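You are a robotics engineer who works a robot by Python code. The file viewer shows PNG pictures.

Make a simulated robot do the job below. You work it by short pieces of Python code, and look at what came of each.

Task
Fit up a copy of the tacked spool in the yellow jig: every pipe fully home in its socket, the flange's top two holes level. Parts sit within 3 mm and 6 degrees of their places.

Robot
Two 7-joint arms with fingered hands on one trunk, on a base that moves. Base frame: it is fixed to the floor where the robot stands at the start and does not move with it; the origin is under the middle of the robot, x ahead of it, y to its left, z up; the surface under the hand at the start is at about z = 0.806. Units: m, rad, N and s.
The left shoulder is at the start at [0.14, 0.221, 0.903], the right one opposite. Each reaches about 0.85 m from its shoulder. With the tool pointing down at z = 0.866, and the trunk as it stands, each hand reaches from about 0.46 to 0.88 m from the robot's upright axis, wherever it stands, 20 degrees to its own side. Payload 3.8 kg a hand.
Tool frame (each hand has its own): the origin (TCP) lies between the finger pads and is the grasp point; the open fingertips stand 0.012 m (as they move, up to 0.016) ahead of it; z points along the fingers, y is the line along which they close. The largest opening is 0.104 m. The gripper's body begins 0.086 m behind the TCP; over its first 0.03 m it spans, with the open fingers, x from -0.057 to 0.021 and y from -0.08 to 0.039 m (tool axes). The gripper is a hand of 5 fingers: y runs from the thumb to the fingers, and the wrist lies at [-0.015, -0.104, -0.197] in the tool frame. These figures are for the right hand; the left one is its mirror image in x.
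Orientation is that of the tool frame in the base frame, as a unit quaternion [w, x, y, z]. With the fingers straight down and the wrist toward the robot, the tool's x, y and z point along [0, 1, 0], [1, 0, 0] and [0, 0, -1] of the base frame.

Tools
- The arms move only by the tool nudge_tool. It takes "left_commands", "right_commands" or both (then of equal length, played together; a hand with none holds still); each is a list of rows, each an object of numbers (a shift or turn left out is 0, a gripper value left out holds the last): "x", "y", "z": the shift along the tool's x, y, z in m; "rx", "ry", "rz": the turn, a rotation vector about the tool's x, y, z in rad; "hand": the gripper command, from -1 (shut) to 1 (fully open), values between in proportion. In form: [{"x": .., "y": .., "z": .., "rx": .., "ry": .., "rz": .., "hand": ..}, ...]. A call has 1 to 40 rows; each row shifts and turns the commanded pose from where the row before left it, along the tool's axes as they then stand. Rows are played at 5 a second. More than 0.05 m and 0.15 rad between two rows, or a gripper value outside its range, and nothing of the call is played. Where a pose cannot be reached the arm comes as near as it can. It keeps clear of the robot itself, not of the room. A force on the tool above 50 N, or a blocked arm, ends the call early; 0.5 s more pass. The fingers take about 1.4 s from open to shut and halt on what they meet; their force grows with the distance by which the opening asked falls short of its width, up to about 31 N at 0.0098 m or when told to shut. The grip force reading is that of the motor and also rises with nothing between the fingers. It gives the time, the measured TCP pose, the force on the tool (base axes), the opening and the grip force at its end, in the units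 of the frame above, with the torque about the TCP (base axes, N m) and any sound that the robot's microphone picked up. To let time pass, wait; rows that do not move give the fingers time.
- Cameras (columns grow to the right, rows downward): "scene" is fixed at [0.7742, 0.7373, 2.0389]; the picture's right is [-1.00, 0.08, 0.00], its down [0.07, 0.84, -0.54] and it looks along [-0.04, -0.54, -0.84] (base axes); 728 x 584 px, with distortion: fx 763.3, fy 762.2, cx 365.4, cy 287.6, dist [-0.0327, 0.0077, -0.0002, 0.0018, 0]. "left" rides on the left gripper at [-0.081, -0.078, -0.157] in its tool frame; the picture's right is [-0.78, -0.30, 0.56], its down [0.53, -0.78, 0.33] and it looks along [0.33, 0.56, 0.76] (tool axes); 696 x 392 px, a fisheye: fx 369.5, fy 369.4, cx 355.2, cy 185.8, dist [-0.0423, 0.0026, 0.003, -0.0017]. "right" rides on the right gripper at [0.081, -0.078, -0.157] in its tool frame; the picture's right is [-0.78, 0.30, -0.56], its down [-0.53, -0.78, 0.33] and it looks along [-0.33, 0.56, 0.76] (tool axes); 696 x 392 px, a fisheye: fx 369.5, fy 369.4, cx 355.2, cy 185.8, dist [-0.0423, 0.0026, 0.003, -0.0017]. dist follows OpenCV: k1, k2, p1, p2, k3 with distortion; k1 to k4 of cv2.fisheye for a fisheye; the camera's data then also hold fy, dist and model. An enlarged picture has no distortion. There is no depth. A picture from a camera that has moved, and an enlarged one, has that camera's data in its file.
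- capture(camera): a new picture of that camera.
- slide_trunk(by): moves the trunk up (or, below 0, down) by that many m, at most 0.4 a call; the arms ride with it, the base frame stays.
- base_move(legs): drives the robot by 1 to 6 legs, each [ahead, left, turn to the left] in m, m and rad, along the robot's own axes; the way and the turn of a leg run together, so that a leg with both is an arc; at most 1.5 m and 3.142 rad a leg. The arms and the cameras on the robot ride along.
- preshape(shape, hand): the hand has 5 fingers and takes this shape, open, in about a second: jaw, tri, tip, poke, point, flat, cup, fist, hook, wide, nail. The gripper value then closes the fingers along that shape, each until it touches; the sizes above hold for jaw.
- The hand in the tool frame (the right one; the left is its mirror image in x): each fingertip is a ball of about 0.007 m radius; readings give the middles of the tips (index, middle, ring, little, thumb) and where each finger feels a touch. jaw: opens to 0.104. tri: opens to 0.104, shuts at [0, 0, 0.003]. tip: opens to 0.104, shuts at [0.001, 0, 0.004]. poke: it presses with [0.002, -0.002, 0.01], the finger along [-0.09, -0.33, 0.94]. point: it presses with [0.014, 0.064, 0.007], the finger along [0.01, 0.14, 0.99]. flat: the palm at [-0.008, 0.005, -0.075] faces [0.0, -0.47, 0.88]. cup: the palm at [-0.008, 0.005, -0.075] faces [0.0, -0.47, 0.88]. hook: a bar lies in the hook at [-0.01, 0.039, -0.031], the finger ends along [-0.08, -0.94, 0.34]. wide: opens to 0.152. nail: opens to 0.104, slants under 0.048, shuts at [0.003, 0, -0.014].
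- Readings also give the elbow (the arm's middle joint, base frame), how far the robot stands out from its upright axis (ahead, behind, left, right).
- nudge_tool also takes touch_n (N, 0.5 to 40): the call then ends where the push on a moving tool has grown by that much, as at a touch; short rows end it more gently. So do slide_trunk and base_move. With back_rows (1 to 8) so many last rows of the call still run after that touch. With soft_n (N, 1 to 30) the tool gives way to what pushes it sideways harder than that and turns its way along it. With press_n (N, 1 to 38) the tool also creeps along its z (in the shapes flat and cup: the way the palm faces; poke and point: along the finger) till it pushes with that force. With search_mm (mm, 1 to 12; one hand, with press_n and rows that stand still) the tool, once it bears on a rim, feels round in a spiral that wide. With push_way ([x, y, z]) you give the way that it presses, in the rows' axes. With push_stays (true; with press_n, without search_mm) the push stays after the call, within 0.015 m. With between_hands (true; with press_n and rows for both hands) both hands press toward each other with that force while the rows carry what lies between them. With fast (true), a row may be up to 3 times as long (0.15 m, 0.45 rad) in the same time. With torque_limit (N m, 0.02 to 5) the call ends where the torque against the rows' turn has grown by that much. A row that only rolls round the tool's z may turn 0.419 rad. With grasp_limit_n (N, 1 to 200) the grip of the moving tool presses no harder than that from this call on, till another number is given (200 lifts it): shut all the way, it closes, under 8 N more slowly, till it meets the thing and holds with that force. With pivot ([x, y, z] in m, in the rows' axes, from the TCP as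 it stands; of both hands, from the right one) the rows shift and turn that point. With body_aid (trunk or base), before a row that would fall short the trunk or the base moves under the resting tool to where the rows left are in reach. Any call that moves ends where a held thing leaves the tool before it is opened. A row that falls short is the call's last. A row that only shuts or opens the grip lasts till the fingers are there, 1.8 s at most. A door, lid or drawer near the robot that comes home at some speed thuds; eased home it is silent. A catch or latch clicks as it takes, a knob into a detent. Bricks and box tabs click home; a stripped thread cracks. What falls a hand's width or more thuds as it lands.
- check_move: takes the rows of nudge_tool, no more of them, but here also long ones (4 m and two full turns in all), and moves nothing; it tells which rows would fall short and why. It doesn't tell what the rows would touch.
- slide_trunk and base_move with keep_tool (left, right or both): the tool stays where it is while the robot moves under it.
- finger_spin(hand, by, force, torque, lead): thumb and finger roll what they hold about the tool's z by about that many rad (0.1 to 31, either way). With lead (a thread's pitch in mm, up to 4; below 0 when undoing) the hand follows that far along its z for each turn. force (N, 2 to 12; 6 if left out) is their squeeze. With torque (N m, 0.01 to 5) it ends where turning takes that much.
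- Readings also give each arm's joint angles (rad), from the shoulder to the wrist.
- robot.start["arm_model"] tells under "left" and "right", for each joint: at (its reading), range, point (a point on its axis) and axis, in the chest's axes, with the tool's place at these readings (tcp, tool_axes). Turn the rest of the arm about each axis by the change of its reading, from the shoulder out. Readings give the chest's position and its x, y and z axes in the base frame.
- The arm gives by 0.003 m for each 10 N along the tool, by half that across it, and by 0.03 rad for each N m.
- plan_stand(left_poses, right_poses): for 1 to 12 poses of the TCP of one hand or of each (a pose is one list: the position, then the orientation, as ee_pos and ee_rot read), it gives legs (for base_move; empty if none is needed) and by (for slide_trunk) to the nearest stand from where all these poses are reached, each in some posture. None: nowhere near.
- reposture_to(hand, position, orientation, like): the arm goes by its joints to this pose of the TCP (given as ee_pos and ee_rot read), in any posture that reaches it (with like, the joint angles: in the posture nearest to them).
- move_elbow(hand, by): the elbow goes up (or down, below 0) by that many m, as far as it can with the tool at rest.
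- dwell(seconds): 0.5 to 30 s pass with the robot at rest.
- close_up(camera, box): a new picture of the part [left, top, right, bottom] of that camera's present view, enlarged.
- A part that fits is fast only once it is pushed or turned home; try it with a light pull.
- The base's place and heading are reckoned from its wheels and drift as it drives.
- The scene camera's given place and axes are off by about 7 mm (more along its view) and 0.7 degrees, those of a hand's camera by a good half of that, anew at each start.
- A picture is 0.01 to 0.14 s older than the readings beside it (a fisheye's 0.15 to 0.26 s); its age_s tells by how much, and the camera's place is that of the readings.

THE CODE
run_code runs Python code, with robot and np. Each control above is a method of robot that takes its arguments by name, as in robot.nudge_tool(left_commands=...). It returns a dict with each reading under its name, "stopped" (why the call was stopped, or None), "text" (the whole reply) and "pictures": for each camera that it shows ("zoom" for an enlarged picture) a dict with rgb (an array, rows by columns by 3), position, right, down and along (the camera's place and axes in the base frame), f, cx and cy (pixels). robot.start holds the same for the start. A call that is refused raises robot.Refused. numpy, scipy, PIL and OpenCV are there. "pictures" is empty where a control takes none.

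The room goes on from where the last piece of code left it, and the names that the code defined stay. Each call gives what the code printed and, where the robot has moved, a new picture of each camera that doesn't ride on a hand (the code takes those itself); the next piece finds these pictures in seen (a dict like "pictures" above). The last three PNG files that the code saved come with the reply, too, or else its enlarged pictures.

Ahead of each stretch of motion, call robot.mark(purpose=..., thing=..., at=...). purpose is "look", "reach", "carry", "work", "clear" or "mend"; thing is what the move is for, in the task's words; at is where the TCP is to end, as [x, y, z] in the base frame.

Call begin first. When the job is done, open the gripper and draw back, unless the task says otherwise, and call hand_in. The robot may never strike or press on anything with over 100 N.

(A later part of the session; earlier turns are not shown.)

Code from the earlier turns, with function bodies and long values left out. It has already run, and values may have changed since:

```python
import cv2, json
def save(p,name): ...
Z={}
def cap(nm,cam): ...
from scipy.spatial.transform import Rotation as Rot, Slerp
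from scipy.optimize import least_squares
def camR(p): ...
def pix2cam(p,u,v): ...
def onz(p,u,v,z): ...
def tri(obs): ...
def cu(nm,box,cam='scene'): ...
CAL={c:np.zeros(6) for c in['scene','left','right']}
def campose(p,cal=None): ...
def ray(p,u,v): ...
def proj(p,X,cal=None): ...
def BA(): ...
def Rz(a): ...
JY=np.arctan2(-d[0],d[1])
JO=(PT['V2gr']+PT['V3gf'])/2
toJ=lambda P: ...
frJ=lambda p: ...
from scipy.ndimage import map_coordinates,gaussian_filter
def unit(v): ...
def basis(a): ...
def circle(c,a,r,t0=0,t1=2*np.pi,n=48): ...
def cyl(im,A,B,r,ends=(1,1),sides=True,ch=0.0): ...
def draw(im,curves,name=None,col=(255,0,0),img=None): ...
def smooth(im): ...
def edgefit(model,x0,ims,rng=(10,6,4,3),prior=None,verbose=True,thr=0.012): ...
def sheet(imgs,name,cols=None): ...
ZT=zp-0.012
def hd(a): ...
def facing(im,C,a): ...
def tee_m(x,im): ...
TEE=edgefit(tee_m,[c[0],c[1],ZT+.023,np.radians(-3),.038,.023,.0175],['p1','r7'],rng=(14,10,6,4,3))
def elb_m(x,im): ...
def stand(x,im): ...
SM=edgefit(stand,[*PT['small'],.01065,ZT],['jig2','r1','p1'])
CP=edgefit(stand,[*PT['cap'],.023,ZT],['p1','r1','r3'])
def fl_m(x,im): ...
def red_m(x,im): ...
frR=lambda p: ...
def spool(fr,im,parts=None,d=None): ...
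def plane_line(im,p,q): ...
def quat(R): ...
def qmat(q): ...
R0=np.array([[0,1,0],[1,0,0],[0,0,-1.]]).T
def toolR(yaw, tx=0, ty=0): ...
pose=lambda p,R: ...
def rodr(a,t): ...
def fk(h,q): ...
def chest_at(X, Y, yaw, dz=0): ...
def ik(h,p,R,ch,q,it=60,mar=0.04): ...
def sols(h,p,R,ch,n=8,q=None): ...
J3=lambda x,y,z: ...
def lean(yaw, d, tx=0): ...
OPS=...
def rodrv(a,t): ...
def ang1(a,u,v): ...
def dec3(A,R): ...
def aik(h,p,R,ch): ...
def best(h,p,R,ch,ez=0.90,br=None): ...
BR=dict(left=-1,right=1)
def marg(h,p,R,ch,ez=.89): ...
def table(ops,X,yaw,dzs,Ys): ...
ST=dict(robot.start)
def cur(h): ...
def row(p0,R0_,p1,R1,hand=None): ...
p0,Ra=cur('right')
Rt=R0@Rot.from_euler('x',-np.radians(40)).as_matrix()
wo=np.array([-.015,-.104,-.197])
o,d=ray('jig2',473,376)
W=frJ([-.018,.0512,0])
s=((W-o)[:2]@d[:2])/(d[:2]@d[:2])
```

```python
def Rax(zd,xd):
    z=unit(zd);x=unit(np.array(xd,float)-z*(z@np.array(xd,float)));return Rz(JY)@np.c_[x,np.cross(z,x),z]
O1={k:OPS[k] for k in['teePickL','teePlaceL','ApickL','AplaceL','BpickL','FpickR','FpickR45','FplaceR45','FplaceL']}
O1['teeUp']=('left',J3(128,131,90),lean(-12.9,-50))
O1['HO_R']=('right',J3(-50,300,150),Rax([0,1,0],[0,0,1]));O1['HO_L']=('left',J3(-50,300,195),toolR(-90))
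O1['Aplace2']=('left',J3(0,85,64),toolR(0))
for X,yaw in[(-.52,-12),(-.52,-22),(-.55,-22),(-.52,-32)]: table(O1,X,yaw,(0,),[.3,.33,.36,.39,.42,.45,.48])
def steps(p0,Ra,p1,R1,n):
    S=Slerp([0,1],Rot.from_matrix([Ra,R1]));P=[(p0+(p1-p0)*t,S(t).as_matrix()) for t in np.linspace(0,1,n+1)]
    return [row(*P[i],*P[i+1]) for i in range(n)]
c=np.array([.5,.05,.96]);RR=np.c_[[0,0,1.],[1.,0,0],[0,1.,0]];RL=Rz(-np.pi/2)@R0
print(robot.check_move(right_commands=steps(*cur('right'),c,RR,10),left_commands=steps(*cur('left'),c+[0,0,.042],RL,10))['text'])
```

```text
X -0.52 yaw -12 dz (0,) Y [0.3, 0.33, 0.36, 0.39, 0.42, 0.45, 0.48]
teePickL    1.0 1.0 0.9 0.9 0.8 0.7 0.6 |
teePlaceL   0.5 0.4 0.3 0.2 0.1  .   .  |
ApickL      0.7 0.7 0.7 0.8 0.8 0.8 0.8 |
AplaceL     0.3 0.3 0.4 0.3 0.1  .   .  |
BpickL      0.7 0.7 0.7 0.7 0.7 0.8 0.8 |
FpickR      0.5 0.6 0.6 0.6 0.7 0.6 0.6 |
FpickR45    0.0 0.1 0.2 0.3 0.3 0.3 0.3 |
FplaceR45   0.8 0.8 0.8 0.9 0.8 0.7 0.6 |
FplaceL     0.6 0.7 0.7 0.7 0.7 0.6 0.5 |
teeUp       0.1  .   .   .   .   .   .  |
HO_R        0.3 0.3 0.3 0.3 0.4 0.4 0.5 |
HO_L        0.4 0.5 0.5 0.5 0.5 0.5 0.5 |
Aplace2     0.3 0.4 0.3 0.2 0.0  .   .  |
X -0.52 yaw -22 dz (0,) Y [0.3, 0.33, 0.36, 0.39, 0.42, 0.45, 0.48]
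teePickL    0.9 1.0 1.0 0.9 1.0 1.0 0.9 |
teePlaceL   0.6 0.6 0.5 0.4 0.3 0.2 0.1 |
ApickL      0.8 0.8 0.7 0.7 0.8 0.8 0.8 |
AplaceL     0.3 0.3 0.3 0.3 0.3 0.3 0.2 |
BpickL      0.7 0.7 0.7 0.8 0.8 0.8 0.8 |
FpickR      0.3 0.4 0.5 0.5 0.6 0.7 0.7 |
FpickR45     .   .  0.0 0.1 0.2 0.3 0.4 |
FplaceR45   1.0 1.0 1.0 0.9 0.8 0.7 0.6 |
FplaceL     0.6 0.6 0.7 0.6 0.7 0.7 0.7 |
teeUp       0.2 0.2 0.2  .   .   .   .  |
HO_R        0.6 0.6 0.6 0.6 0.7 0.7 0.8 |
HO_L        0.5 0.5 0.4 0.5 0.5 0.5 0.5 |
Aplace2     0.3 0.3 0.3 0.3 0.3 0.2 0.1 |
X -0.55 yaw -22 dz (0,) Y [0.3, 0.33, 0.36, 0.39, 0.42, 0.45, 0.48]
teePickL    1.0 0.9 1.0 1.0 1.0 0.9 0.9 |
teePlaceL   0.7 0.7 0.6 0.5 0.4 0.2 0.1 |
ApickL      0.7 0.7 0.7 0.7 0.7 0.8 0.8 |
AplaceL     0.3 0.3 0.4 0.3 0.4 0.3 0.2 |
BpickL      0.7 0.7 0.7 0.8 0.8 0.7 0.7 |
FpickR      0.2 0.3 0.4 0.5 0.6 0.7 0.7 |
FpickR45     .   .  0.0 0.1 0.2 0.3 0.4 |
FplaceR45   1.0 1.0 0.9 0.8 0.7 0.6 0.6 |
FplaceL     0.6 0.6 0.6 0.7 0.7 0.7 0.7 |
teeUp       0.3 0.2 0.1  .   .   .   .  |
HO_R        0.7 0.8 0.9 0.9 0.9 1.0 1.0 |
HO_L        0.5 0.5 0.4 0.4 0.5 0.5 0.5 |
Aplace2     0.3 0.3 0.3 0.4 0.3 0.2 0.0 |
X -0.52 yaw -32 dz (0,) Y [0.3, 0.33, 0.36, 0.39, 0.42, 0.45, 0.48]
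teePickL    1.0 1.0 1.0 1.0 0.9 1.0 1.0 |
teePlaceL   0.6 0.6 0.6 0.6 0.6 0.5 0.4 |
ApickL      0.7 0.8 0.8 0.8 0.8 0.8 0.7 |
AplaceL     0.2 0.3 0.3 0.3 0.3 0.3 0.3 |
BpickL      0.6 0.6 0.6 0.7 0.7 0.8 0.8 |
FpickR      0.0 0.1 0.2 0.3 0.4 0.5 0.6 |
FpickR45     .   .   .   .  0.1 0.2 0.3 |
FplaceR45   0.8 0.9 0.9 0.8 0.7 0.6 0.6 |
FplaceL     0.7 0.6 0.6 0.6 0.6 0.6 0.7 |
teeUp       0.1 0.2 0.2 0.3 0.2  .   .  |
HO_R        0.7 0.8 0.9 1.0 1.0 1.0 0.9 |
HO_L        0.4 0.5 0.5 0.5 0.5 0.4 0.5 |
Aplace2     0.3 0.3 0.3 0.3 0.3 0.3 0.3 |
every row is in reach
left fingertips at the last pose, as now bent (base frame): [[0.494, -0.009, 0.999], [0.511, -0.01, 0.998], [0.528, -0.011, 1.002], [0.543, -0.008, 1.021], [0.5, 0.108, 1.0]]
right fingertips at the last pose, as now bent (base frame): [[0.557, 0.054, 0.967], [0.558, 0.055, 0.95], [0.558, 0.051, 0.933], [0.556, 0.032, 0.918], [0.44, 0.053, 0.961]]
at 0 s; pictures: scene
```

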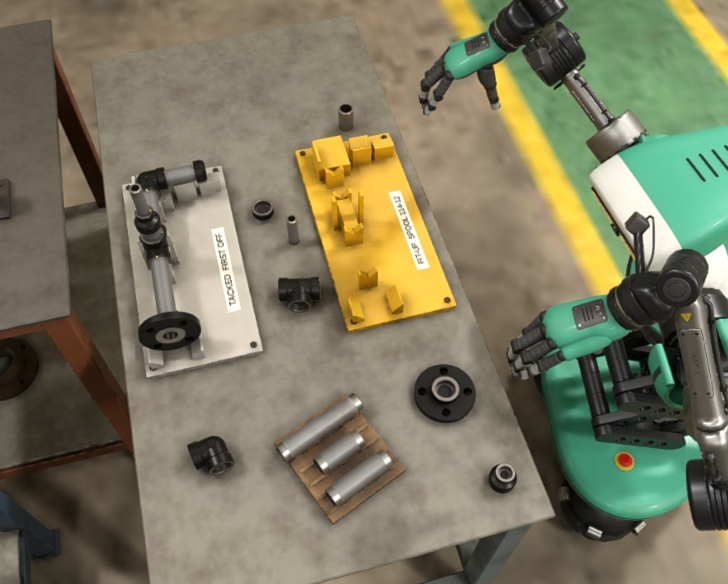

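```python
def upd(r):
    for k,v in r.items():
        if k not in('pictures',): ST[k]=v
    return r
D=np.zeros(4)  # odometry -> world: dx,dy,dz,dyaw about JO
def o2w(p,R=None,d=None):
    d=D if d is None else d;Q=Rz(d[3]);P=JO+Q@(np.array(p)-JO)+d[:3]
    return P if R is None else (P,Q@R)
def w2o(p,R=None):
    Q=Rz(-D[3]);P=JO+Q@(np.array(p)-D[:3]-JO)
    return P if R is None else (P,Q@R)
def leg_to(X,Y,yaw):
    x,y,h=ST['robot x, y, heading'];t=w2o(frJ([X,Y,0]));dh=JY+np.radians(yaw)-D[3]-h
    d=(Rz(-h)@np.array([t[0]-x,t[1]-y,0]))[:2]
    if abs(dh)>1e-4:
        V=np.array([[np.sin(dh),-(1-np.cos(dh))],[1-np.cos(dh),np.sin(dh)]])/dh;d=np.linalg.solve(V,d)
    return [float(d[0]),float(d[1]),float(dh)]
L=leg_to(-.535,.41,-24);print(L)
robot.mark(purpose='reach',thing='tee',at=[float(v) for v in TEE[:3]+[0,.032,0]])
r=upd(robot.base_move(legs=[L]));print(r['text'])
x,y,h=ST['robot x, y, heading'];print(toJ([x,y,0]),np.degrees(h-JY))
r=upd(robot.preshape(shape='tip',hand='left'));print(r['text'])
cap('L1','left');cap('R1','right');Z['L1']['cam']='left';Z['R1']['cam']='right'
```

```text
[0.11443139408498362, 0.10674852057066886, -0.22701616356046553]
t: 2.0
left_ee_pos: [0.6292, 0.238, 1.0954]
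left_ee_rot: [-0.001, 0.781, 0.624, 0.0]
left_ft_force: [0.6, 0.4, -0.9]
left_moment: [0.04, 0.01, 0.01]
left_opening: 0.1035
left_gripper_force: 0.1
left_shape: jaw
left_fingertips: [[-0.0063, 0.0578, 0.0032], [0.0111, 0.0591, 0.0034], [0.0279, 0.0606, -0.0003], [0.0434, 0.057, -0.0192], [-0.0004, -0.0594, 0.002]]
left_joint angles: [2.864, 1.011, -1.25, 1.728, 1.745, -2.011, 0.771]
left_elbow: [0.4717, 0.4781, 1.0392]
right_ee_pos: [0.5884, -0.2397, 1.1038]
right_ee_rot: [-0.001, 0.782, 0.624, -0.001]
right_ft_force: [0.5, -0.4, 0.5]
right_moment: [0.02, 0.01, -0.03]
right_opening: 0.1036
right_gripper_force: 0.2
right_shape: jaw
right_fingertips: [[0.0055, 0.0588, 0.0026], [-0.0106, 0.059, 0.0045], [-0.0273, 0.0589, -0.0003], [-0.0426, 0.0566, -0.0187], [-0.0006, -0.0592, 0.0018]]
right_joint angles: [2.688, 0.798, -1.124, 1.532, -1.595, 2.011, -2.414]
right_elbow: [0.3375, -0.3805, 1.0476]
trunk travel left (down, up): [-0.025, 0.431]
robot x, y, heading: [0.1186, 0.0972, -0.228]
stands out: [0.603, 0.39, 0.527, 0.488]
chest position: [0.2274, 0.0683, 0.9218]
chest axes: [[0.8636, -0.1969, -0.464], [0.2222, 0.975, -0.0003], [0.4525, -0.1029, 0.8858]]
[-0.5376  0.4128 -0.8112] -24.17096123474267
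t: 2.9
left_ee_pos: [0.6275, 0.2391, 1.0961]
left_ee_rot: [-0.001, 0.781, 0.624, 0.0]
left_ft_force: [0.3, -0.5, -0.2]
left_moment: [0.0, 0.02, 0.01]
left_opening: 0.1031
left_gripper_force: 0.0
left_shape: tip
left_fingertips: [[-0.0009, 0.0585, 0.0027], [0.0088, -0.003, -0.0421], [0.025, -0.007, -0.0506], [0.0368, -0.0095, -0.0554], [-0.0004, -0.0594, 0.002]]
left_joint angles: [2.864, 1.011, -1.25, 1.728, 1.745, -2.011, 0.771]
left_elbow: [0.4717, 0.4781, 1.0392]
right_ee_pos: [0.5873, -0.2401, 1.1039]
right_ee_rot: [-0.001, 0.782, 0.624, -0.001]
right_ft_force: [-0.2, 0.2, 0.7]
right_moment: [0.01, -0.01, 0.0]
right_opening: 0.1036
right_gripper_force: 0.0
right_shape: jaw
right_fingertips: [[0.0055, 0.0588, 0.0026], [-0.0106, 0.059, 0.0045], [-0.0273, 0.0589, -0.0003], [-0.0426, 0.0566, -0.0187], [-0.0006, -0.0592, 0.0018]]
right_joint angles: [2.688, 0.799, -1.124, 1.532, -1.595, 2.011, -2.414]
right_elbow: [0.3353, -0.3779, 1.0488]
trunk travel left (down, up): [-0.025, 0.431]
robot x, y, heading: [0.1183, 0.0971, -0.228]
stands out: [0.602, 0.391, 0.527, 0.489]
chest position: [0.2261, 0.0685, 0.9212]
chest axes: [[0.864, -0.1967, -0.4634], [0.222, 0.975, 0.0], [0.4519, -0.1029, 0.8861]]
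at 3 s; pictures: scene, L1.png, R1.png
```

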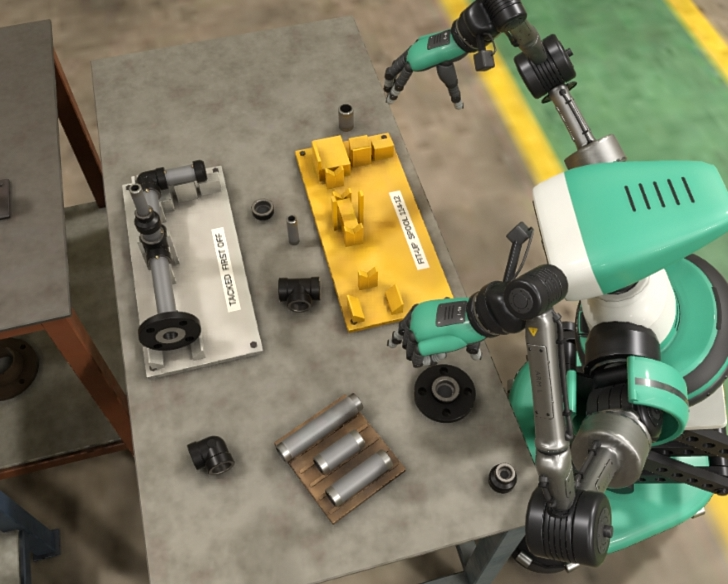

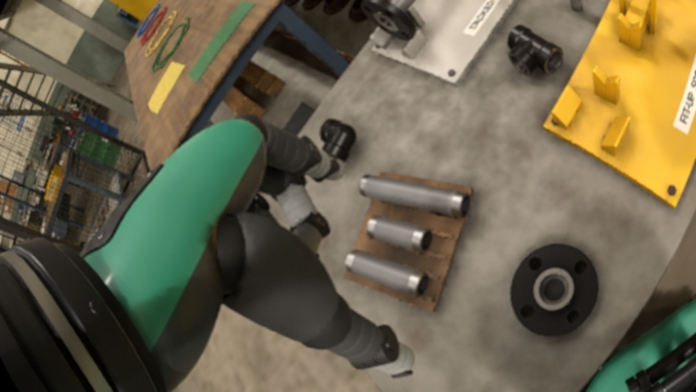

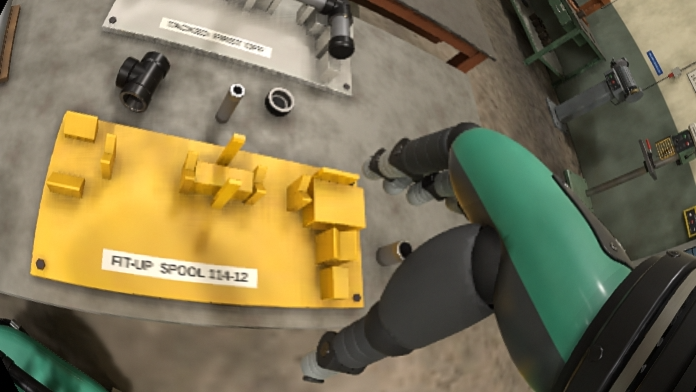

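```python
from scipy.spatial import ConvexHull
BL=[]
def prism(prof,a,b,axis='Y',c=0):
    n=len(prof)
    V=np.array([([u+c,t,z] if axis=='Y' else [t,u+c,z]) for t in(a,b) for u,z in prof],float)/1000
    E=[(i,(i+1)%n) for i in range(n)]+[(n+i,n+(i+1)%n) for i in range(n)]+[(i,n+i) for i in range(n)]
    BL.append((V,E,ConvexHull(V).equations))
def box(x0,x1,y0,y1,z0,z1): prism([(x0,z0),(x1,z0),(x1,z1),(x0,z1)],y0,y1)
box(-150,60,-225,236.5,-12,0)
for s in(-1,1):
    pv=[(0,0),(s*18,0),(s*18,52),(s*15.6,52),(0,36.4)]
    for a,b in[(145,157),(39.5,51.5),(-51.5,-39.5),(-115,-103)]: prism(pv,a,b)
    prism(pv,-90,-50,'X',-165)
    prism([(s*26.5,0),(s*48.2,0),(s*48.2,29.8),(s*45.5,29.8),(s*26.5,10.3)],180,226)
    prism([(s*24,0),(s*30.5,0),(s*30.5,92),(s*24,86)],-7,7)
box(-13.8,13.8,-38,38,0,37);box(-38,22,-210,-127,0,37);box(23.5,29.5,-210,-127,0,60.5);box(-140.5,-98,-177,-153.5,0,36.5)
def jig_edges(ds=0.004):
    out=[]
    for V,E,_ in BL:
        for i,j in E:
            L=np.linalg.norm(V[j]-V[i])
            if L<0.008 or V[[i,j],2].max()<-0.005: continue
            n=int(np.clip(L/ds,3,40));out.append(V[i]+np.outer(np.linspace(.12,.88,n) if L<.1 else np.linspace(.02,.98,n),V[j]-V[i]))
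    lab=np.array([[-127.3,-60,0],[-103.9,-60,0],[-103.9,140.6,0],[-127.3,140.6,0]])/1000+[0,0,.0002]
    for i in range(4): out.append(lab[i]+np.outer(np.linspace(.05,.95,20 if i%2 else 5),lab[(i+1)%4]-lab[i]))
    return out
JE=jig_edges();JP=np.vstack(JE);JT=np.vstack([np.tile(unit(e[-1]-e[0]),(len(e),1)) for e in JE])
OCC=[]  # capsules (A,B,r) in the jig frame that hide edges
def visible(o,P):
    d=o-P;L=np.linalg.norm(d,axis=1);d=d/L[:,None];vis=np.ones(len(P),bool)
    for V,E,H in BL:
        num=-(P@H[:,:3].T+H[:,3]+0.0004);den=d@H[:,:3].T
        with np.errstate(all='ignore'):
            t=num/den;t1=np.where(den>1e-9,t,np.inf).min(1);t0=np.where(den<-1e-9,t,0).max(1)
        vis&=~((t1>np.maximum(t0,0))&~((np.abs(den)<=1e-9)&(num<0)).any(1))
    for A,B,r_ in OCC:
        for C in np.linspace(A,B,max(2,int(np.linalg.norm(np.array(B)-A)/.008))):
            t=((C-P)*d).sum(1);vis&=~((np.linalg.norm(P+d*np.maximum(t,0)[:,None]-C,axis=1)<r_))
    return vis
STAND=[np.zeros(4)];SI=1;STAND.append(np.zeros(4));D=STAND[1]
for k in Z: Z[k].setdefault('st',0)
Z['L1']['st']=Z['R1']['st']=1
def campose(p,cal=None):
    if 'true' in p and cal is None: return p['true']
    c=(cal or CAL)[p['cam']];R0_=camR(p)
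    o,R=np.array(p['position'])+R0_@c[:3],R0_@Rot.from_rotvec(c[3:]).as_matrix()
    return (o,R) if p['cam']=='scene' else o2w(o,R,STAND[p['st']])
def cu(nm,box,cam='scene',sv=True):
    r=robot.close_up(camera=cam,box=[int(round(b)) for b in box]);Z[nm]=r['pictures']['zoom'];Z[nm].update(cam=cam,st=SI)
    if sv: save(Z[nm],nm+'.png')
    return Z[nm]
def cap(nm,cam,sv=True):
    r=robot.capture(camera=cam);Z[nm]=r['pictures'][cam];Z[nm].update(cam=cam,st=SI)
    if sv: save(Z[nm],nm+'.png')
    return Z[nm]
def infov(im,P):
    o,R=campose(Z[im]);Y=(P-o)@R;ok=Y[:,2]>0.25*np.linalg.norm(Y,axis=1);uv=proj(im,P);H,W=Z[im]['rgb'].shape[:2]
    return ok&(uv[:,0]>4)&(uv[:,0]<W-5)&(uv[:,1]>4)&(uv[:,1]<H-5)
def yellowmask(im):
    I=Z[im]['rgb'].astype(float);m=(I[...,0]>I[...,2]*1.8+15)&(I[...,1]>I[...,2]*1.3+5)&(I[...,1]>0.5*I[...,0])
    return cv2.dilate(m.astype(np.uint8),np.ones((9,9),np.uint8))>0
def match(im,R_):
    o,_=campose(Z[im]);Pw=frJ(JP);ok=infov(im,Pw)&visible(toJ(o),JP);P=Pw[ok];T=JT[ok]@Rz(JY).T
    if len(P)<3: return np.zeros((0,3)),np.zeros((0,2)),np.zeros((0,2))
    uv=proj(im,P);t=proj(im,P+T*1e-3)-uv;t/=np.linalg.norm(t,axis=1)[:,None];n=np.c_[-t[:,1],t[:,0]]
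    S=smooth(im);s=np.arange(-R_-1,R_+1.01,.25);Q=uv[:,None,:]+s[None,:,None]*n[:,None,:]
    val=np.stack([np.mean([map_coordinates(S[ch],[Q[...,1]+k*t[:,1:2],Q[...,0]+k*t[:,0:1]],order=1,mode='nearest') for k in(-2,0,2)],0) for ch in range(3)])
    gm=np.sqrt((np.gradient(val,.25,axis=2)**2).mean(0))*np.exp(-.5*(s/(1.2*R_))**2)
    j=gm[:,4:-4].argmax(1)+4;b=gm[np.arange(len(j)),j];q=uv+s[j][:,None]*n
    H,W=S.shape[1:];ok=(b>0.015)&(j>4)&(j<len(s)-5)&yellowmask(im)[np.clip(q[:,1].astype(int),0,H-1),np.clip(q[:,0].astype(int),0,W-1)]
    return P[ok],q[ok],n[ok]
def register(ims,rng=(12,8,5,3,2.5),verbose=True):
    o0,Rc0=campose(Z[ims[0]]);x=np.zeros(6)
    def setp(x):
        for im in ims: Z[im]['true']=(o0+x[:3],Rot.from_rotvec(x[3:]).as_matrix()@Rc0)
    for R_ in rng:
        setp(x);data=[(im,*match(im,R_)) for im in ims];data=[d for d in data if len(d[1])>3]
        def res(x):
            setp(x);return np.concatenate([((proj(im,P)-q)*n).sum(1) for im,P,q,n in data]+[x[:3]/.01,x[3:]/.02])
        s=least_squares(res,x,loss='cauchy',f_scale=max(1,R_/4),x_scale=1e-3);x=s.x
    setp(x)
    if verbose: print(ims,'n',len(s.fun),'med',np.median(np.abs(s.fun)).round(2),'shift mm',(x[:3]*1000).round(1),'rot deg',np.degrees(x[3:]).round(2))
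    return data,s
def drawjig(im,img=None,col=(0,0,255)):
    o,_=campose(Z[im]);Pw=frJ(JP);ok=infov(im,Pw)&visible(toJ(o),JP)
    I=np.ascontiguousarray(Z[im]['rgb'].astype(np.uint8).copy()) if img is None else img
    for u in proj(im,Pw[ok]): cv2.circle(I,tuple(np.int32(u*16).tolist()),14,col,-1,cv2.LINE_AA,4)
    return I
cu('R1a',[165,110,375,310],'right',0);cu('R1b',[25,100,225,290],'right',0);cu('L1a',[535,0,696,210],'left',0)
register(['R1'],rng=(5,3,2));Z['R1a']['true']=Z['R1b']['true']=Z['R1']['true'];register(['R1a','R1b'],rng=(6,4,3))
register(['L1'],rng=(5,3,2));Z['L1a']['true']=Z['L1']['true'];register(['L1a'],rng=(6,4,3))
sheet([drawjig(i) for i in['R1a','R1b']],'o1.png');sheet([drawjig(i) for i in['L1a','jig1']],'o2.png')
```

```text
['R1'] n 1302 med 0.27 shift mm [ 2.2  1.  -0.9] rot deg [-0.11  0.01 -0.14]
['R1a', 'R1b'] n 1546 med 0.51 shift mm [-1.4  0.9 -1.1] rot deg [-0.02 -0.27  0.05]
['L1'] n 543 med 0.33 shift mm [ 3.7  4.6 -3.3] rot deg [-0.68  0.4  -0.28]
['L1a'] n 841 med 0.55 shift mm [-4.8 -3.2  0.3] rot deg [ 0.41 -0.75  0.02]
at 3 s; pictures: o1.png, o2.png
```

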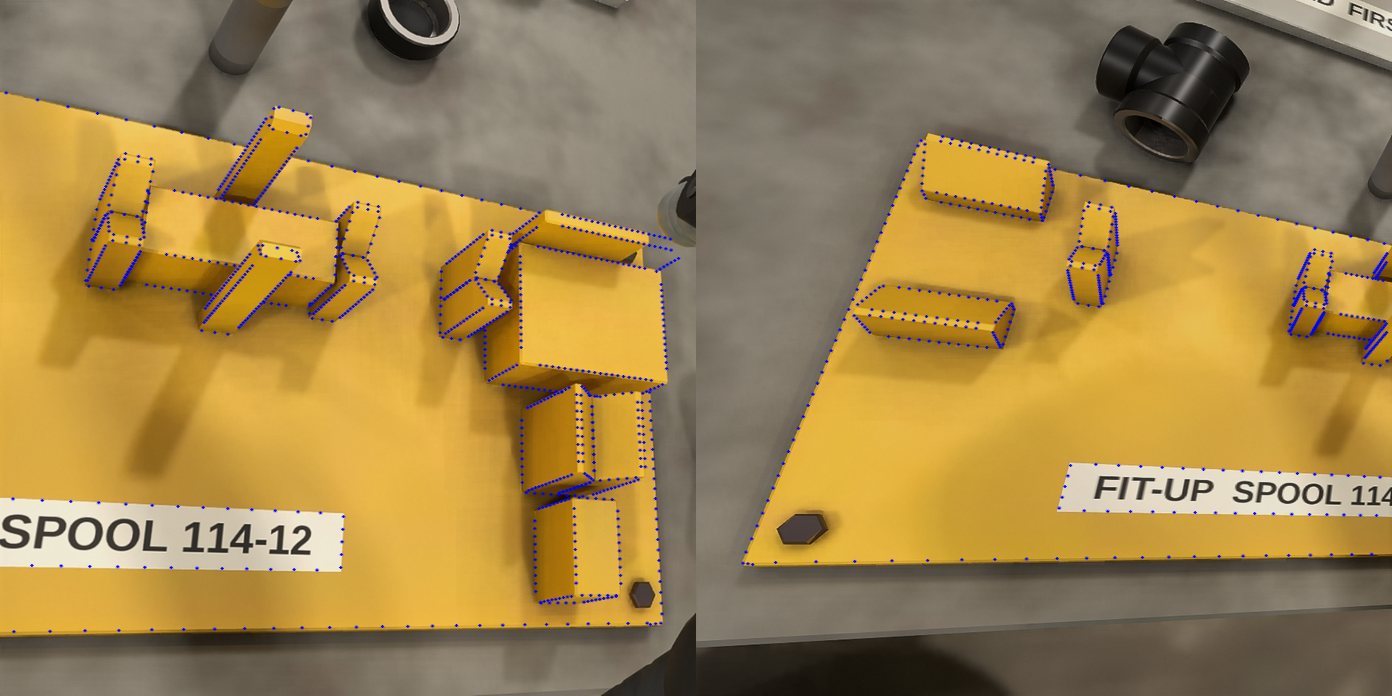

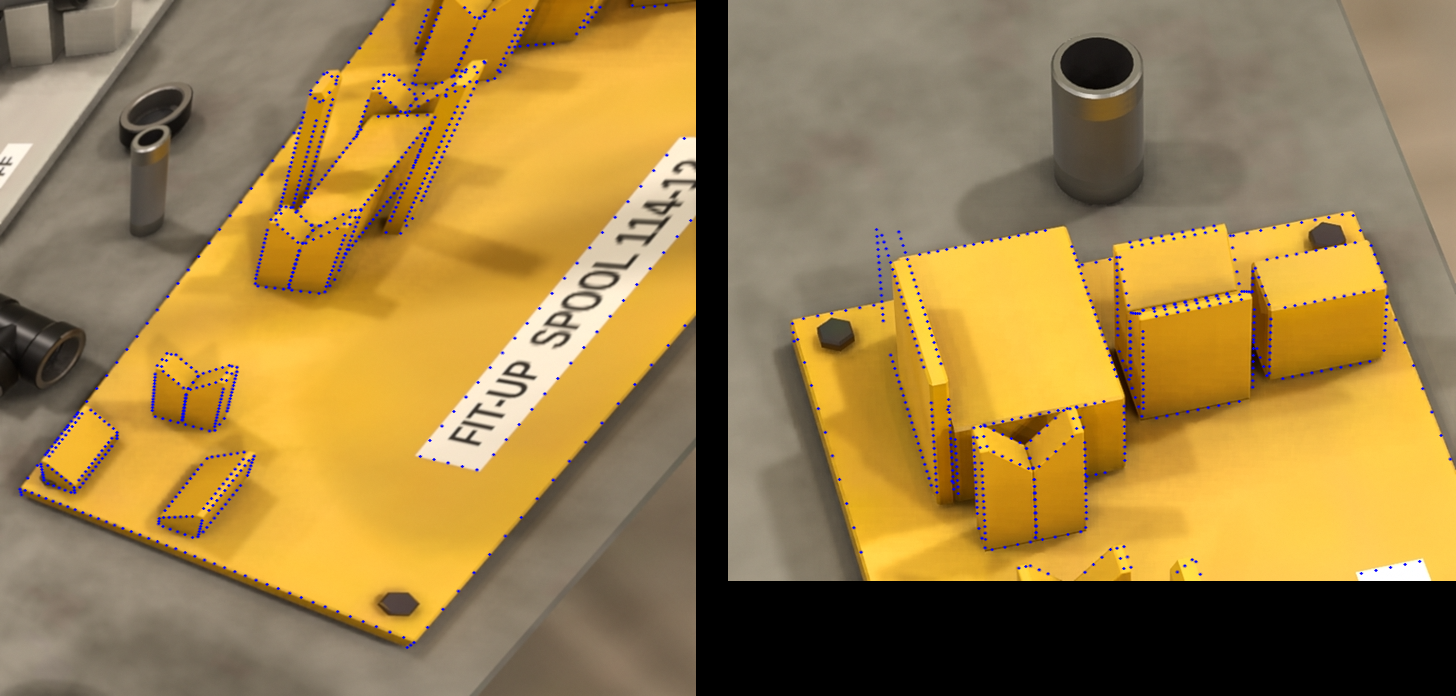

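```python
BL.pop(-2);box(23.5,29.5,-188,-127,0,60.5);JE=jig_edges();JP=np.vstack(JE);JT=np.vstack([np.tile(unit(e[-1]-e[0]),(len(e),1)) for e in JE])
def tipcirc(im,h,r_=.0072,st=None):
    st=st or ST;p,R=o2w(np.array(st[h+'_ee_pos']),qmat(st[h+'_ee_rot']));o,_=campose(Z[im]);out=[]
    for t in st[h+'_fingertips']:
        c=p+R@np.array(t);out+=[circle(c,c-o,r_),c[None]]
    return out
cu('Lt1',[295,130,365,200],'left',0);cu('Lt2',[360,322,430,392],'left',0);cu('Rt1',[350,135,440,225],'right',0);cu('Rt2',[285,322,355,392],'right',0)
sheet([draw(i,tipcirc(i,'left')) for i in['Lt1','Lt2']],'o1.png');sheet([draw(i,tipcirc(i,'right')) for i in['Rt1','Rt2']],'o2.png')
cu('Sl',[375,290,495,386],'scene',0);cu('Sr',[370,25,490,121],'scene',0)
sheet([draw('Sl',tipcirc('Sl','left')),draw('Sr',tipcirc('Sr','right'))],'o3.png')
```

```text
at 3 s; pictures: o1.png, o2.png, o3.png
```

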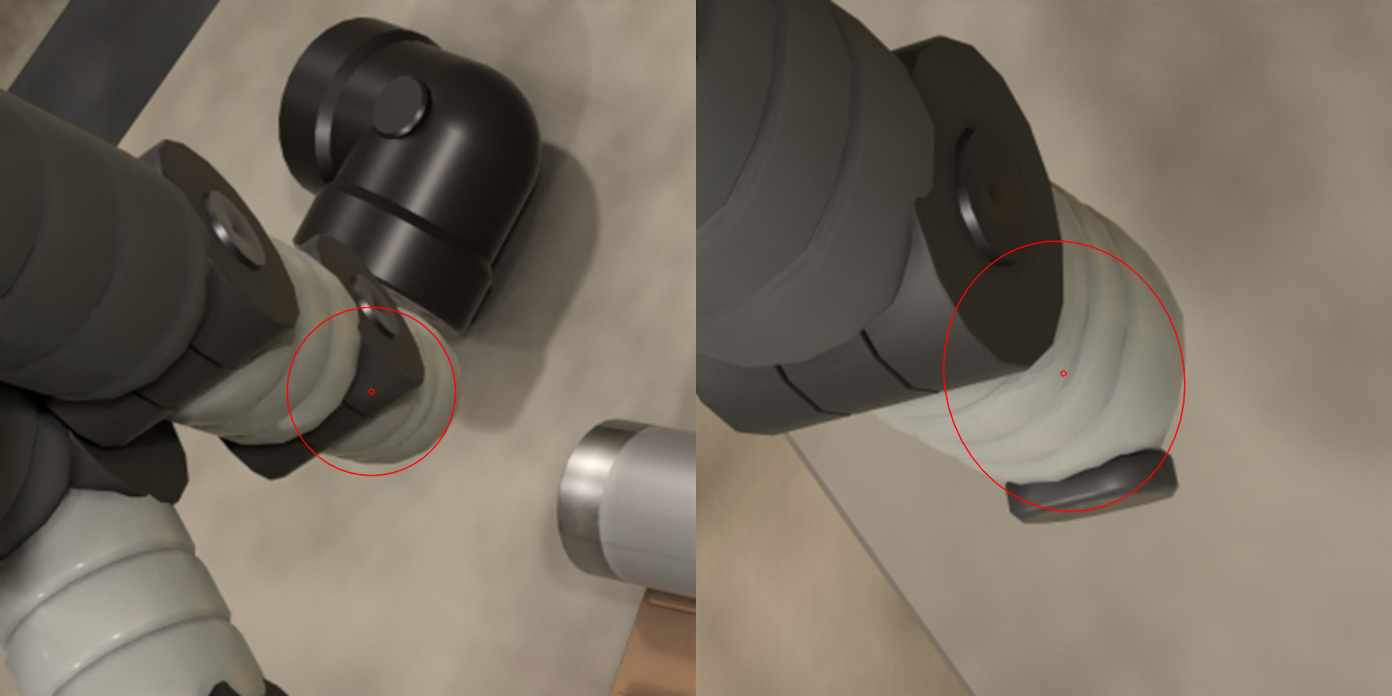

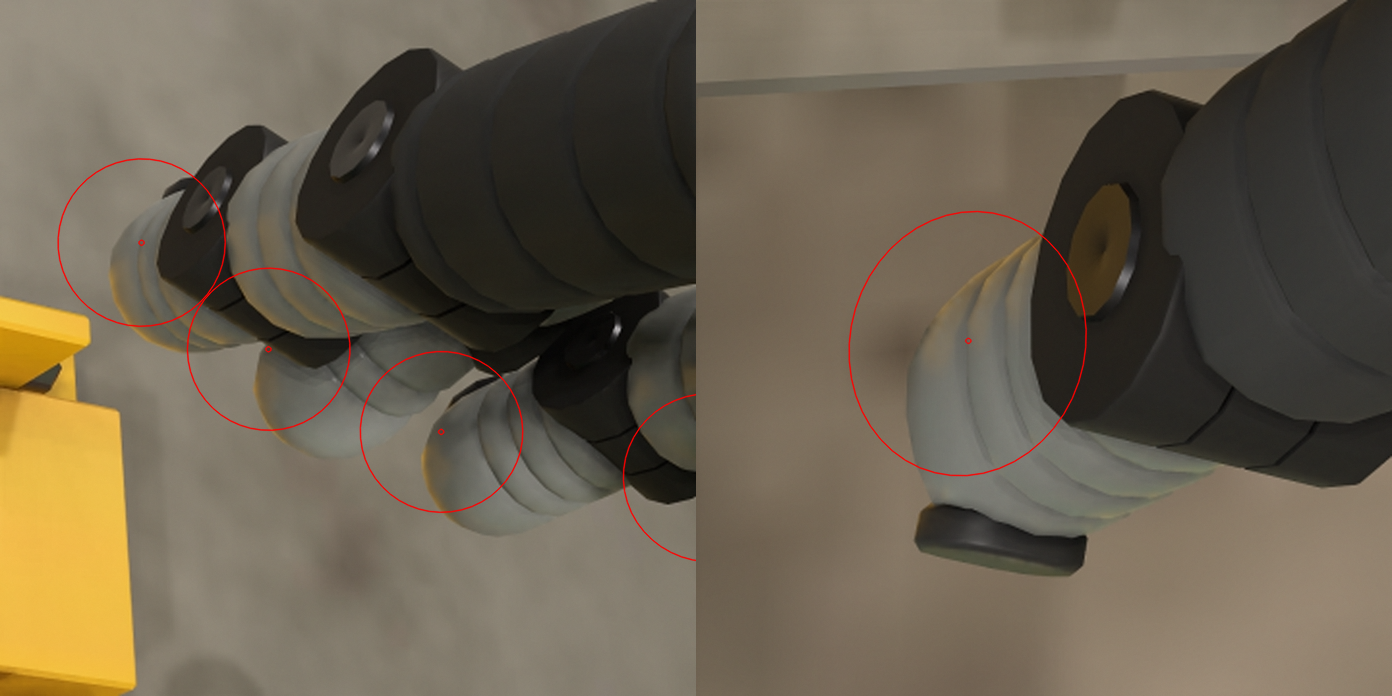

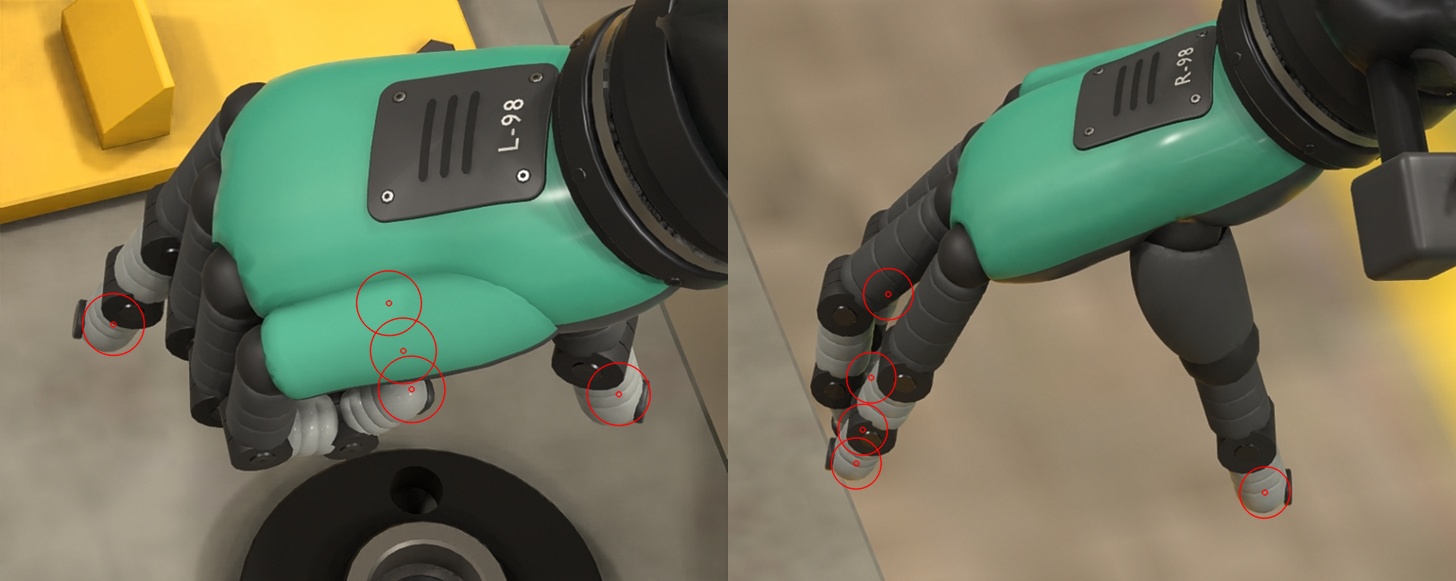

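```python
VIEWS={}   # name -> (picture, pose, sqrt-information)
def addview(name,ims,coarse=None,verbose=True):
    if coarse:
        Z[coarse].pop('true',None);register([coarse],rng=(6,4,2),verbose=False)
        for i in ims: Z[i]['true']=Z[coarse]['true']
    data,s=register(ims,rng=(6,4,3,2.5),verbose=verbose)
    Jm=s.jac[:-6];n=len(Jm);H=Jm.T@Jm/(1.0**2*max(1,n/25))
    VIEWS[name]=(Z[ims[0]],Z[ims[0]]['true'],np.linalg.cholesky(H+1e-6*np.eye(6)).T)
for k in['right0','left0','r1','r2','r4','r5','r6','l3']: Z[k]['st']=0
addview('R0',['r4','r5','r6','r2','r1']);addview('L0',['l3']);addview('R1',['R1a','R1b']);addview('L1',['L1a'])
S1=dict(ST);S0=dict(robot.start)
TIPS=[('Rt1','right',0,184,277,S1),('Rt1','right',1,326,388,S1),('Rt1','right',2,494,465,S1),('Rt2','right',4,320,400,S1),
      ('Lt1','left',0,387,389,S1),('Lt2','left',4,386,365,S1),
      ('Sl','left',0,112,323,S1),('Sl','left',4,618,396,S1),('Sr','right',0,128,458,S1),('Sr','right',4,532,489,S1),
      ('rh','right',0,112,489,S0),('rh','right',4,434,464,S0)]
for t in TIPS: t[5].setdefault('si',0 if t[5] is S0 else 1)
EXTRA=[]  # (stand, odometry point, world direction, world value, sigma)
def solve(verbose=True):
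    global D
    ns=len(STAND);vn=list(VIEWS)
    def unpack(x):
        cal=dict(scene=CAL['scene'],left=x[:6],right=x[6:12]);st=[np.array([*x[14+3*i:16+3*i],x[12],x[16+3*i]]) for i in range(ns)]
        return cal,st,x[13],x[14+3*ns:].reshape(-1,6)
    def res(x):
        cal,st,back,nz=unpack(x);r=[]
        for k,e in zip(vn,nz):
            p,(ot,Rt),Li=VIEWS[k];c=cal[p['cam']];R_=camR(p)
            o,R=o2w(np.array(p['position'])+R_@c[:3],R_@Rot.from_rotvec(c[3:]).as_matrix(),st[p['st']])
            o=o+e[:3];R=Rot.from_rotvec(e[3:]).as_matrix()@R
            r+=list(Li@np.r_[o-ot,Rot.from_matrix(R@Rt.T).as_rotvec()])+list(e[:3]/.0007)+list(e[3:]/.0015)
        for im,h,i,u,v,s in TIPS:
            p=Z[im];P=np.array(s[h+'_ee_pos'])+qmat(s[h+'_ee_rot'])@(np.array(s[h+'_fingertips'][i])-[0,0,back]);c=cal[p['cam']];R_=camR(p)
            o,R=np.array(p['position'])+R_@c[:3],R_@Rot.from_rotvec(c[3:]).as_matrix()
            if p['cam']=='scene': P=o2w(P,None,st[s['si']])
            d=R@pix2cam(p,u,v);e1,e2=basis(d);sg=.001 if p['cam']=='scene' else (.0006 if i<4 else .001)
            r+=[(P-o)@e1/sg,(P-o)@e2/sg]
        for si,P,d,val,sg in EXTRA: r.append((o2w(P,None,st[si])@d-val)/sg)
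        for h in('left','right'): r+=list(cal[h][:3]/.0025)+list(cal[h][3:]/.004)
        r+=[x[12]/.005,back/.001]+list(st[0][[0,1,3]]/[.005,.005,.01])
        for i in range(1,ns): r+=list((st[i]-st[i-1])[[0,1,3]]/[.01,.01,.02])
        return np.array(r)
    x0=np.r_[CAL['left'],CAL['right'],STAND[0][2],0,np.concatenate([s[[0,1,3]] for s in STAND]),np.zeros(6*len(vn))]
    s=least_squares(res,x0,x_scale=1e-3,loss='soft_l1',f_scale=2);cal,st,back,nz=unpack(s.x)
    CAL.update(cal);STAND[:]=st;D=STAND[SI];sd=np.sqrt(np.diag(np.linalg.inv(s.jac.T@s.jac)))
    if verbose:
        print('chi2',(s.fun**2).sum().round(1),len(s.fun)-len(s.x),'back',round(back*1e3,2))
        for h,o in(('left',0),('right',6)): print(h,(CAL[h]*1e3).round(1),'+-',(sd[o:o+6]*1e3).round(1))
        print('stand',SI,(D*1e3).round(1),'+-',(sd[[14+3*SI,15+3*SI,12,16+3*SI]]*1e3).round(1));print('last view noise',(nz[-1]*1e3).round(1))
CAL0={k:v.copy() for k,v in CAL.items()}
for k in Z:
    if Z[k]['cam']!='scene' and Z[k]['st']==0 and 'true' not in Z[k]: Z[k]['true']=campose(Z[k])
solve();print(STAND)
```

```text
['r4', 'r5', 'r6', 'r2', 'r1'] n 2405 med 0.51 shift mm [-1.1  0.5 -0.6] rot deg [-0.09 -0.14  0.01]
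['l3'] n 835 med 0.48 shift mm [ 0.4  1.  -1.7] rot deg [-0.16 -0.12 -0.14]
['R1a', 'R1b'] n 1533 med 0.5 shift mm [ 0.2 -0.1  0.1] rot deg [0.01 0.02 0.  ]
['L1a'] n 833 med 0.53 shift mm [-0.1 -0.2  0.2] rot deg [ 0.03 -0.01  0.  ]
chi2 34.0 48 back 0.25
left [-1.9  1.1  1.6  1.  -2.3  1.8] +- [0.9 0.8 1.3 2.6 2.5 1.7]
right [-2.5 -3.3  0.8  0.9  6.  -0.2] +- [0.8 0.7 1.1 2.5 2.3 1.8]
stand 1 [-0.1 -1.2  0.4 -1.8] +- [0.6 0.7 1.1 1.7]
last view noise [-0.3 -0.2 -0.1 -0.3  0.4 -1.2]
[array([-0.0011, -0.0027,  0.0004, -0.0014]), array([-0.0001, -0.0012,  0.0004, -0.0018])]
at 3 s; pictures: none, as the robot has not moved
```

```python
def W(h): return o2w(*cur(h))
pL,RL_=W('left')
for nm,u,v,x in[('little',262,455,.046),('littleDIP',353,445,.040),('ring',208,412,.029),('mid',181,345,.011),('little knuckle',250,345,.049)]:
    o,d=ray('Sl',u,v);ot=RL_.T@(o-pL);dt=RL_.T@d;print(nm,(ot+dt*(x-ot[0])/dt[0]).round(4))
pR,RR_=W('right')
for nm,u,v,x in[('idx PIP',1636/2*0+180,382,.018),('idx DIP',143,440,.015),('idx knuckle',226,268,.018),('thumb IP',518,452,.008),('thumb mid',495,355,.008),('cam corner',640,278,.10),('cam corner2',630,180,.10)]:
    o,d=ray('Sr',u,v);ot=RR_.T@(o-pR);dt=RR_.T@d;print(nm,(ot+dt*(x-ot[0])/dt[0]).round(4))
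from scipy.interpolate import PchipInterpolator
from scipy.spatial.transform import RotationSpline
G=lambda w:float(np.clip(w/0.052-1,-1,1))
def path(p0,Ra,wps,v=0.036,w=0.125,n=None):
    P=np.array([p0]+[a[0] for a in wps]);RS=Rot.from_matrix([Ra]+[a[1] for a in wps])
    c=np.maximum(np.linalg.norm(np.diff(P,axis=0),axis=1)/v,(RS[:-1].inv()*RS[1:]).magnitude()/w)+1e-3;T=np.r_[0,np.cumsum(c)]
    fp=PchipInterpolator(T,P);Q=RS.as_quat()
    for i in range(1,len(Q)): Q[i]*=np.sign(Q[i]@Q[i-1])
    fq=PchipInterpolator(T,Q);N=n or int(np.ceil(T[-1]+1.2))
    while True:
        vel=np.minimum(1,np.minimum(np.arange(N)+1,N-np.arange(N))/2.2);t=np.r_[0,np.cumsum(vel)];t*=T[-1]/t[-1]
        out=list(zip(fp(t),Rot.from_quat(fq(t)).as_matrix()))
        rw=[row(*out[i],*out[i+1]) for i in range(N)]
        if all(np.linalg.norm([r['x'],r['y'],r['z']])<.0485 and np.linalg.norm([r['rx'],r['ry'],r['rz']])<.146 for r in rw): return rw,out
        N+=1
def rows_for(h,wps,grip=None,gat=0,**kw):
    rw,out=path(*W(h),wps,**kw)
    if grip is not None: rw[min(gat,len(rw)-1)]['hand']=G(grip)
    return rw,out
def show(r,hs):
    print('t',r['t'],'stopped',r['stopped'])
    for h in hs:
        p,R=W(h);Rj=Rz(JY).T@R
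        print(h,'J',(toJ(p)*1e3).round(1),'y',Rj[:,1].round(3),'z',Rj[:,2].round(3),'F',(Rz(JY).T@np.array(r[h+'_ft_force'])).round(1),'M',(Rz(JY).T@np.array(r[h+'_moment'])).round(2),'open',r[h+'_opening'],'gf',r[h+'_gripper_force'])
        print('   q',r[h+'_joint angles'],'elbow',(toJ(o2w(r[h+'_elbow']))*1e3).round(),'\n   tips',(np.array(r[h+'_fingertips'])*1e3).round(1).tolist())
    known=('t:','left_ee','right_ee','left_ft','right_ft','left_mom','right_mom','left_open','right_open','left_grip','right_grip','left_shape','right_shape','left_fingertips','right_fingertips','left_joint','right_joint','left_elbow','right_elbow','trunk travel','robot x','stands out','chest')
    for l in r['text'].split('\n'):
        if not l.startswith(known): print('  >',l)
def chk(**k):
    t=robot.check_move(**k)['text'].split('\n')[0];return t
def go(h,wps,grip=None,gat=0,v=0.036,w=0.125,n=None,tail=0,dry=False,force=False,**kw):
    rw,out=rows_for(h,wps,grip,gat,v=v,w=w,n=n);rw+=[{}]*0+[dict(x=0.) for _ in range(tail)]
    t=chk(**{h+'_commands':rw})
    if dry or (not t.startswith('every row') and not force): print('CHECK',len(rw),t);return None
    r=upd(robot.nudge_tool(**{h+'_commands':rw},**kw));show(r,[h]);err=W(h)[0]-wps[-1][0]
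    print('   err',(err@Rz(JY)*1e3).round(1),'rot',np.degrees(Rot.from_matrix(W(h)[1]@wps[-1][1].T).as_rotvec()@Rz(JY)).round(2));return r
def mark(purpose,thing,p): robot.mark(purpose=purpose,thing=thing,at=[float(v) for v in w2o(p)])
def chest(): return o2w(np.array(ST['chest position']),np.array(ST['chest axes']).T)
# refit tee with the newer view
TEE=edgefit(lambda x,im:tee_m([x[0],x[1],x[2],x[3],.038,.023,.0171],im),TEE[:4],['p1','r7','R1b'],rng=(4,3,2));print(TEE,toJ(TEE[:3]),np.degrees(TEE[3]-JY))
```

```text
little [ 0.046   0.0196 -0.0306]
littleDIP [ 0.04   -0.0001 -0.0299]
ring [ 0.029   0.0328 -0.015 ]
mid [ 0.011   0.041  -0.0115]
little knuckle [ 0.049   0.0254 -0.0854]
idx PIP [ 0.018   0.044  -0.0404]
idx DIP [ 0.015   0.0539 -0.0145]
idx knuckle [ 0.018   0.0333 -0.0827]
thumb IP [ 0.008  -0.0523 -0.0194]
thumb mid [ 0.008  -0.0422 -0.0538]
cam corner [ 0.1    -0.075  -0.1656]
cam corner2 [ 0.1    -0.0688 -0.1949]
  edgefit n 744 med 0.5 inl 0.88
[ 0.8271 -0.0504  0.8215 -0.0314] [0.1291 0.1315 0.0104] -12.904797510412449
at 3 s; pictures: none, as the robot has not moved
```

```python
tyaw=np.degrees(TEE[3]-JY);tb=hd(TEE[3]+np.pi/2);TC=np.r_[TEE[:2],ZT+.023]
PIN=np.array([-.0007,0,.003])
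Rg=lean(tyaw,38);pg=TC+tb*.032-Rg@PIN
mark('reach','tee',pg)
r=go('left',[(pg-Rg[:,2]*.05,Rg)],grip=.064,gat=2)
cap('L2','left')
```

```text
t 5.9 stopped None
left J [144.9 194.5  52.1] y [ 0.974 -0.228 -0.   ] z [-0.141 -0.601 -0.787] F [0.4 0.1 0.5] M [-0.    0.03 -0.01] open 0.0641 gf 0.0
   q [2.239, 0.853, -1.497, 1.717, 1.354, -0.942, 1.389] elbow [-42. 650. 133.] 
   tips [[-0.7, 39.2, 4.4], [8.4, -4.0, -46.5], [24.6, -7.1, -54.6], [37.5, -8.1, -61.4], [-0.3, -39.0, 2.9]]
  > left joints allow a turn about the tool's z of: [2.269, -1.92]
   err [ 1.2 -0.5 -0.2] rot [-0.12  0.03 -0.28]
at 6 s; pictures: scene, L2.png
```

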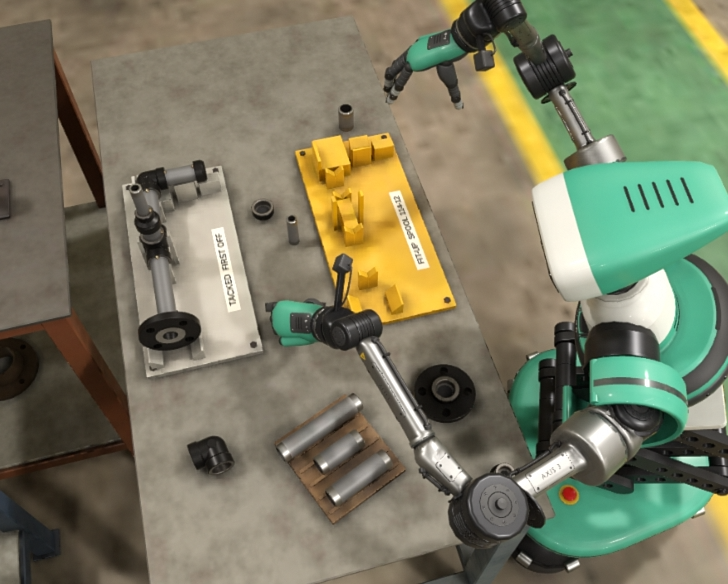

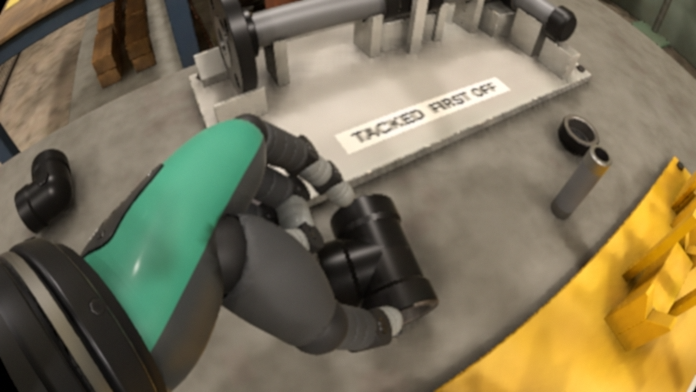

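```python
cu('L2a',[305,175,455,335],'left',0);cu('L2b',[540,105,696,260],'left',0)
tm=lambda x,im:tee_m([x[0],x[1],x[2],x[3],.038,.023,.0171],im)
I=draw('L2a',tm(TEE,'L2a'));I=draw('L2a',tipcirc('L2a','left'),col=(0,255,0),img=I)
I2=draw('L2b',stand([*SM[:2],ZT+.075,.01065,ZT],'L2b')+stand([*CP[:2],ZT+.021,.023,ZT],'L2b'));drawjig('L2b',I2)
sheet([I,I2],'o1.png')
```

```text
at 6 s; pictures: o1.png
```

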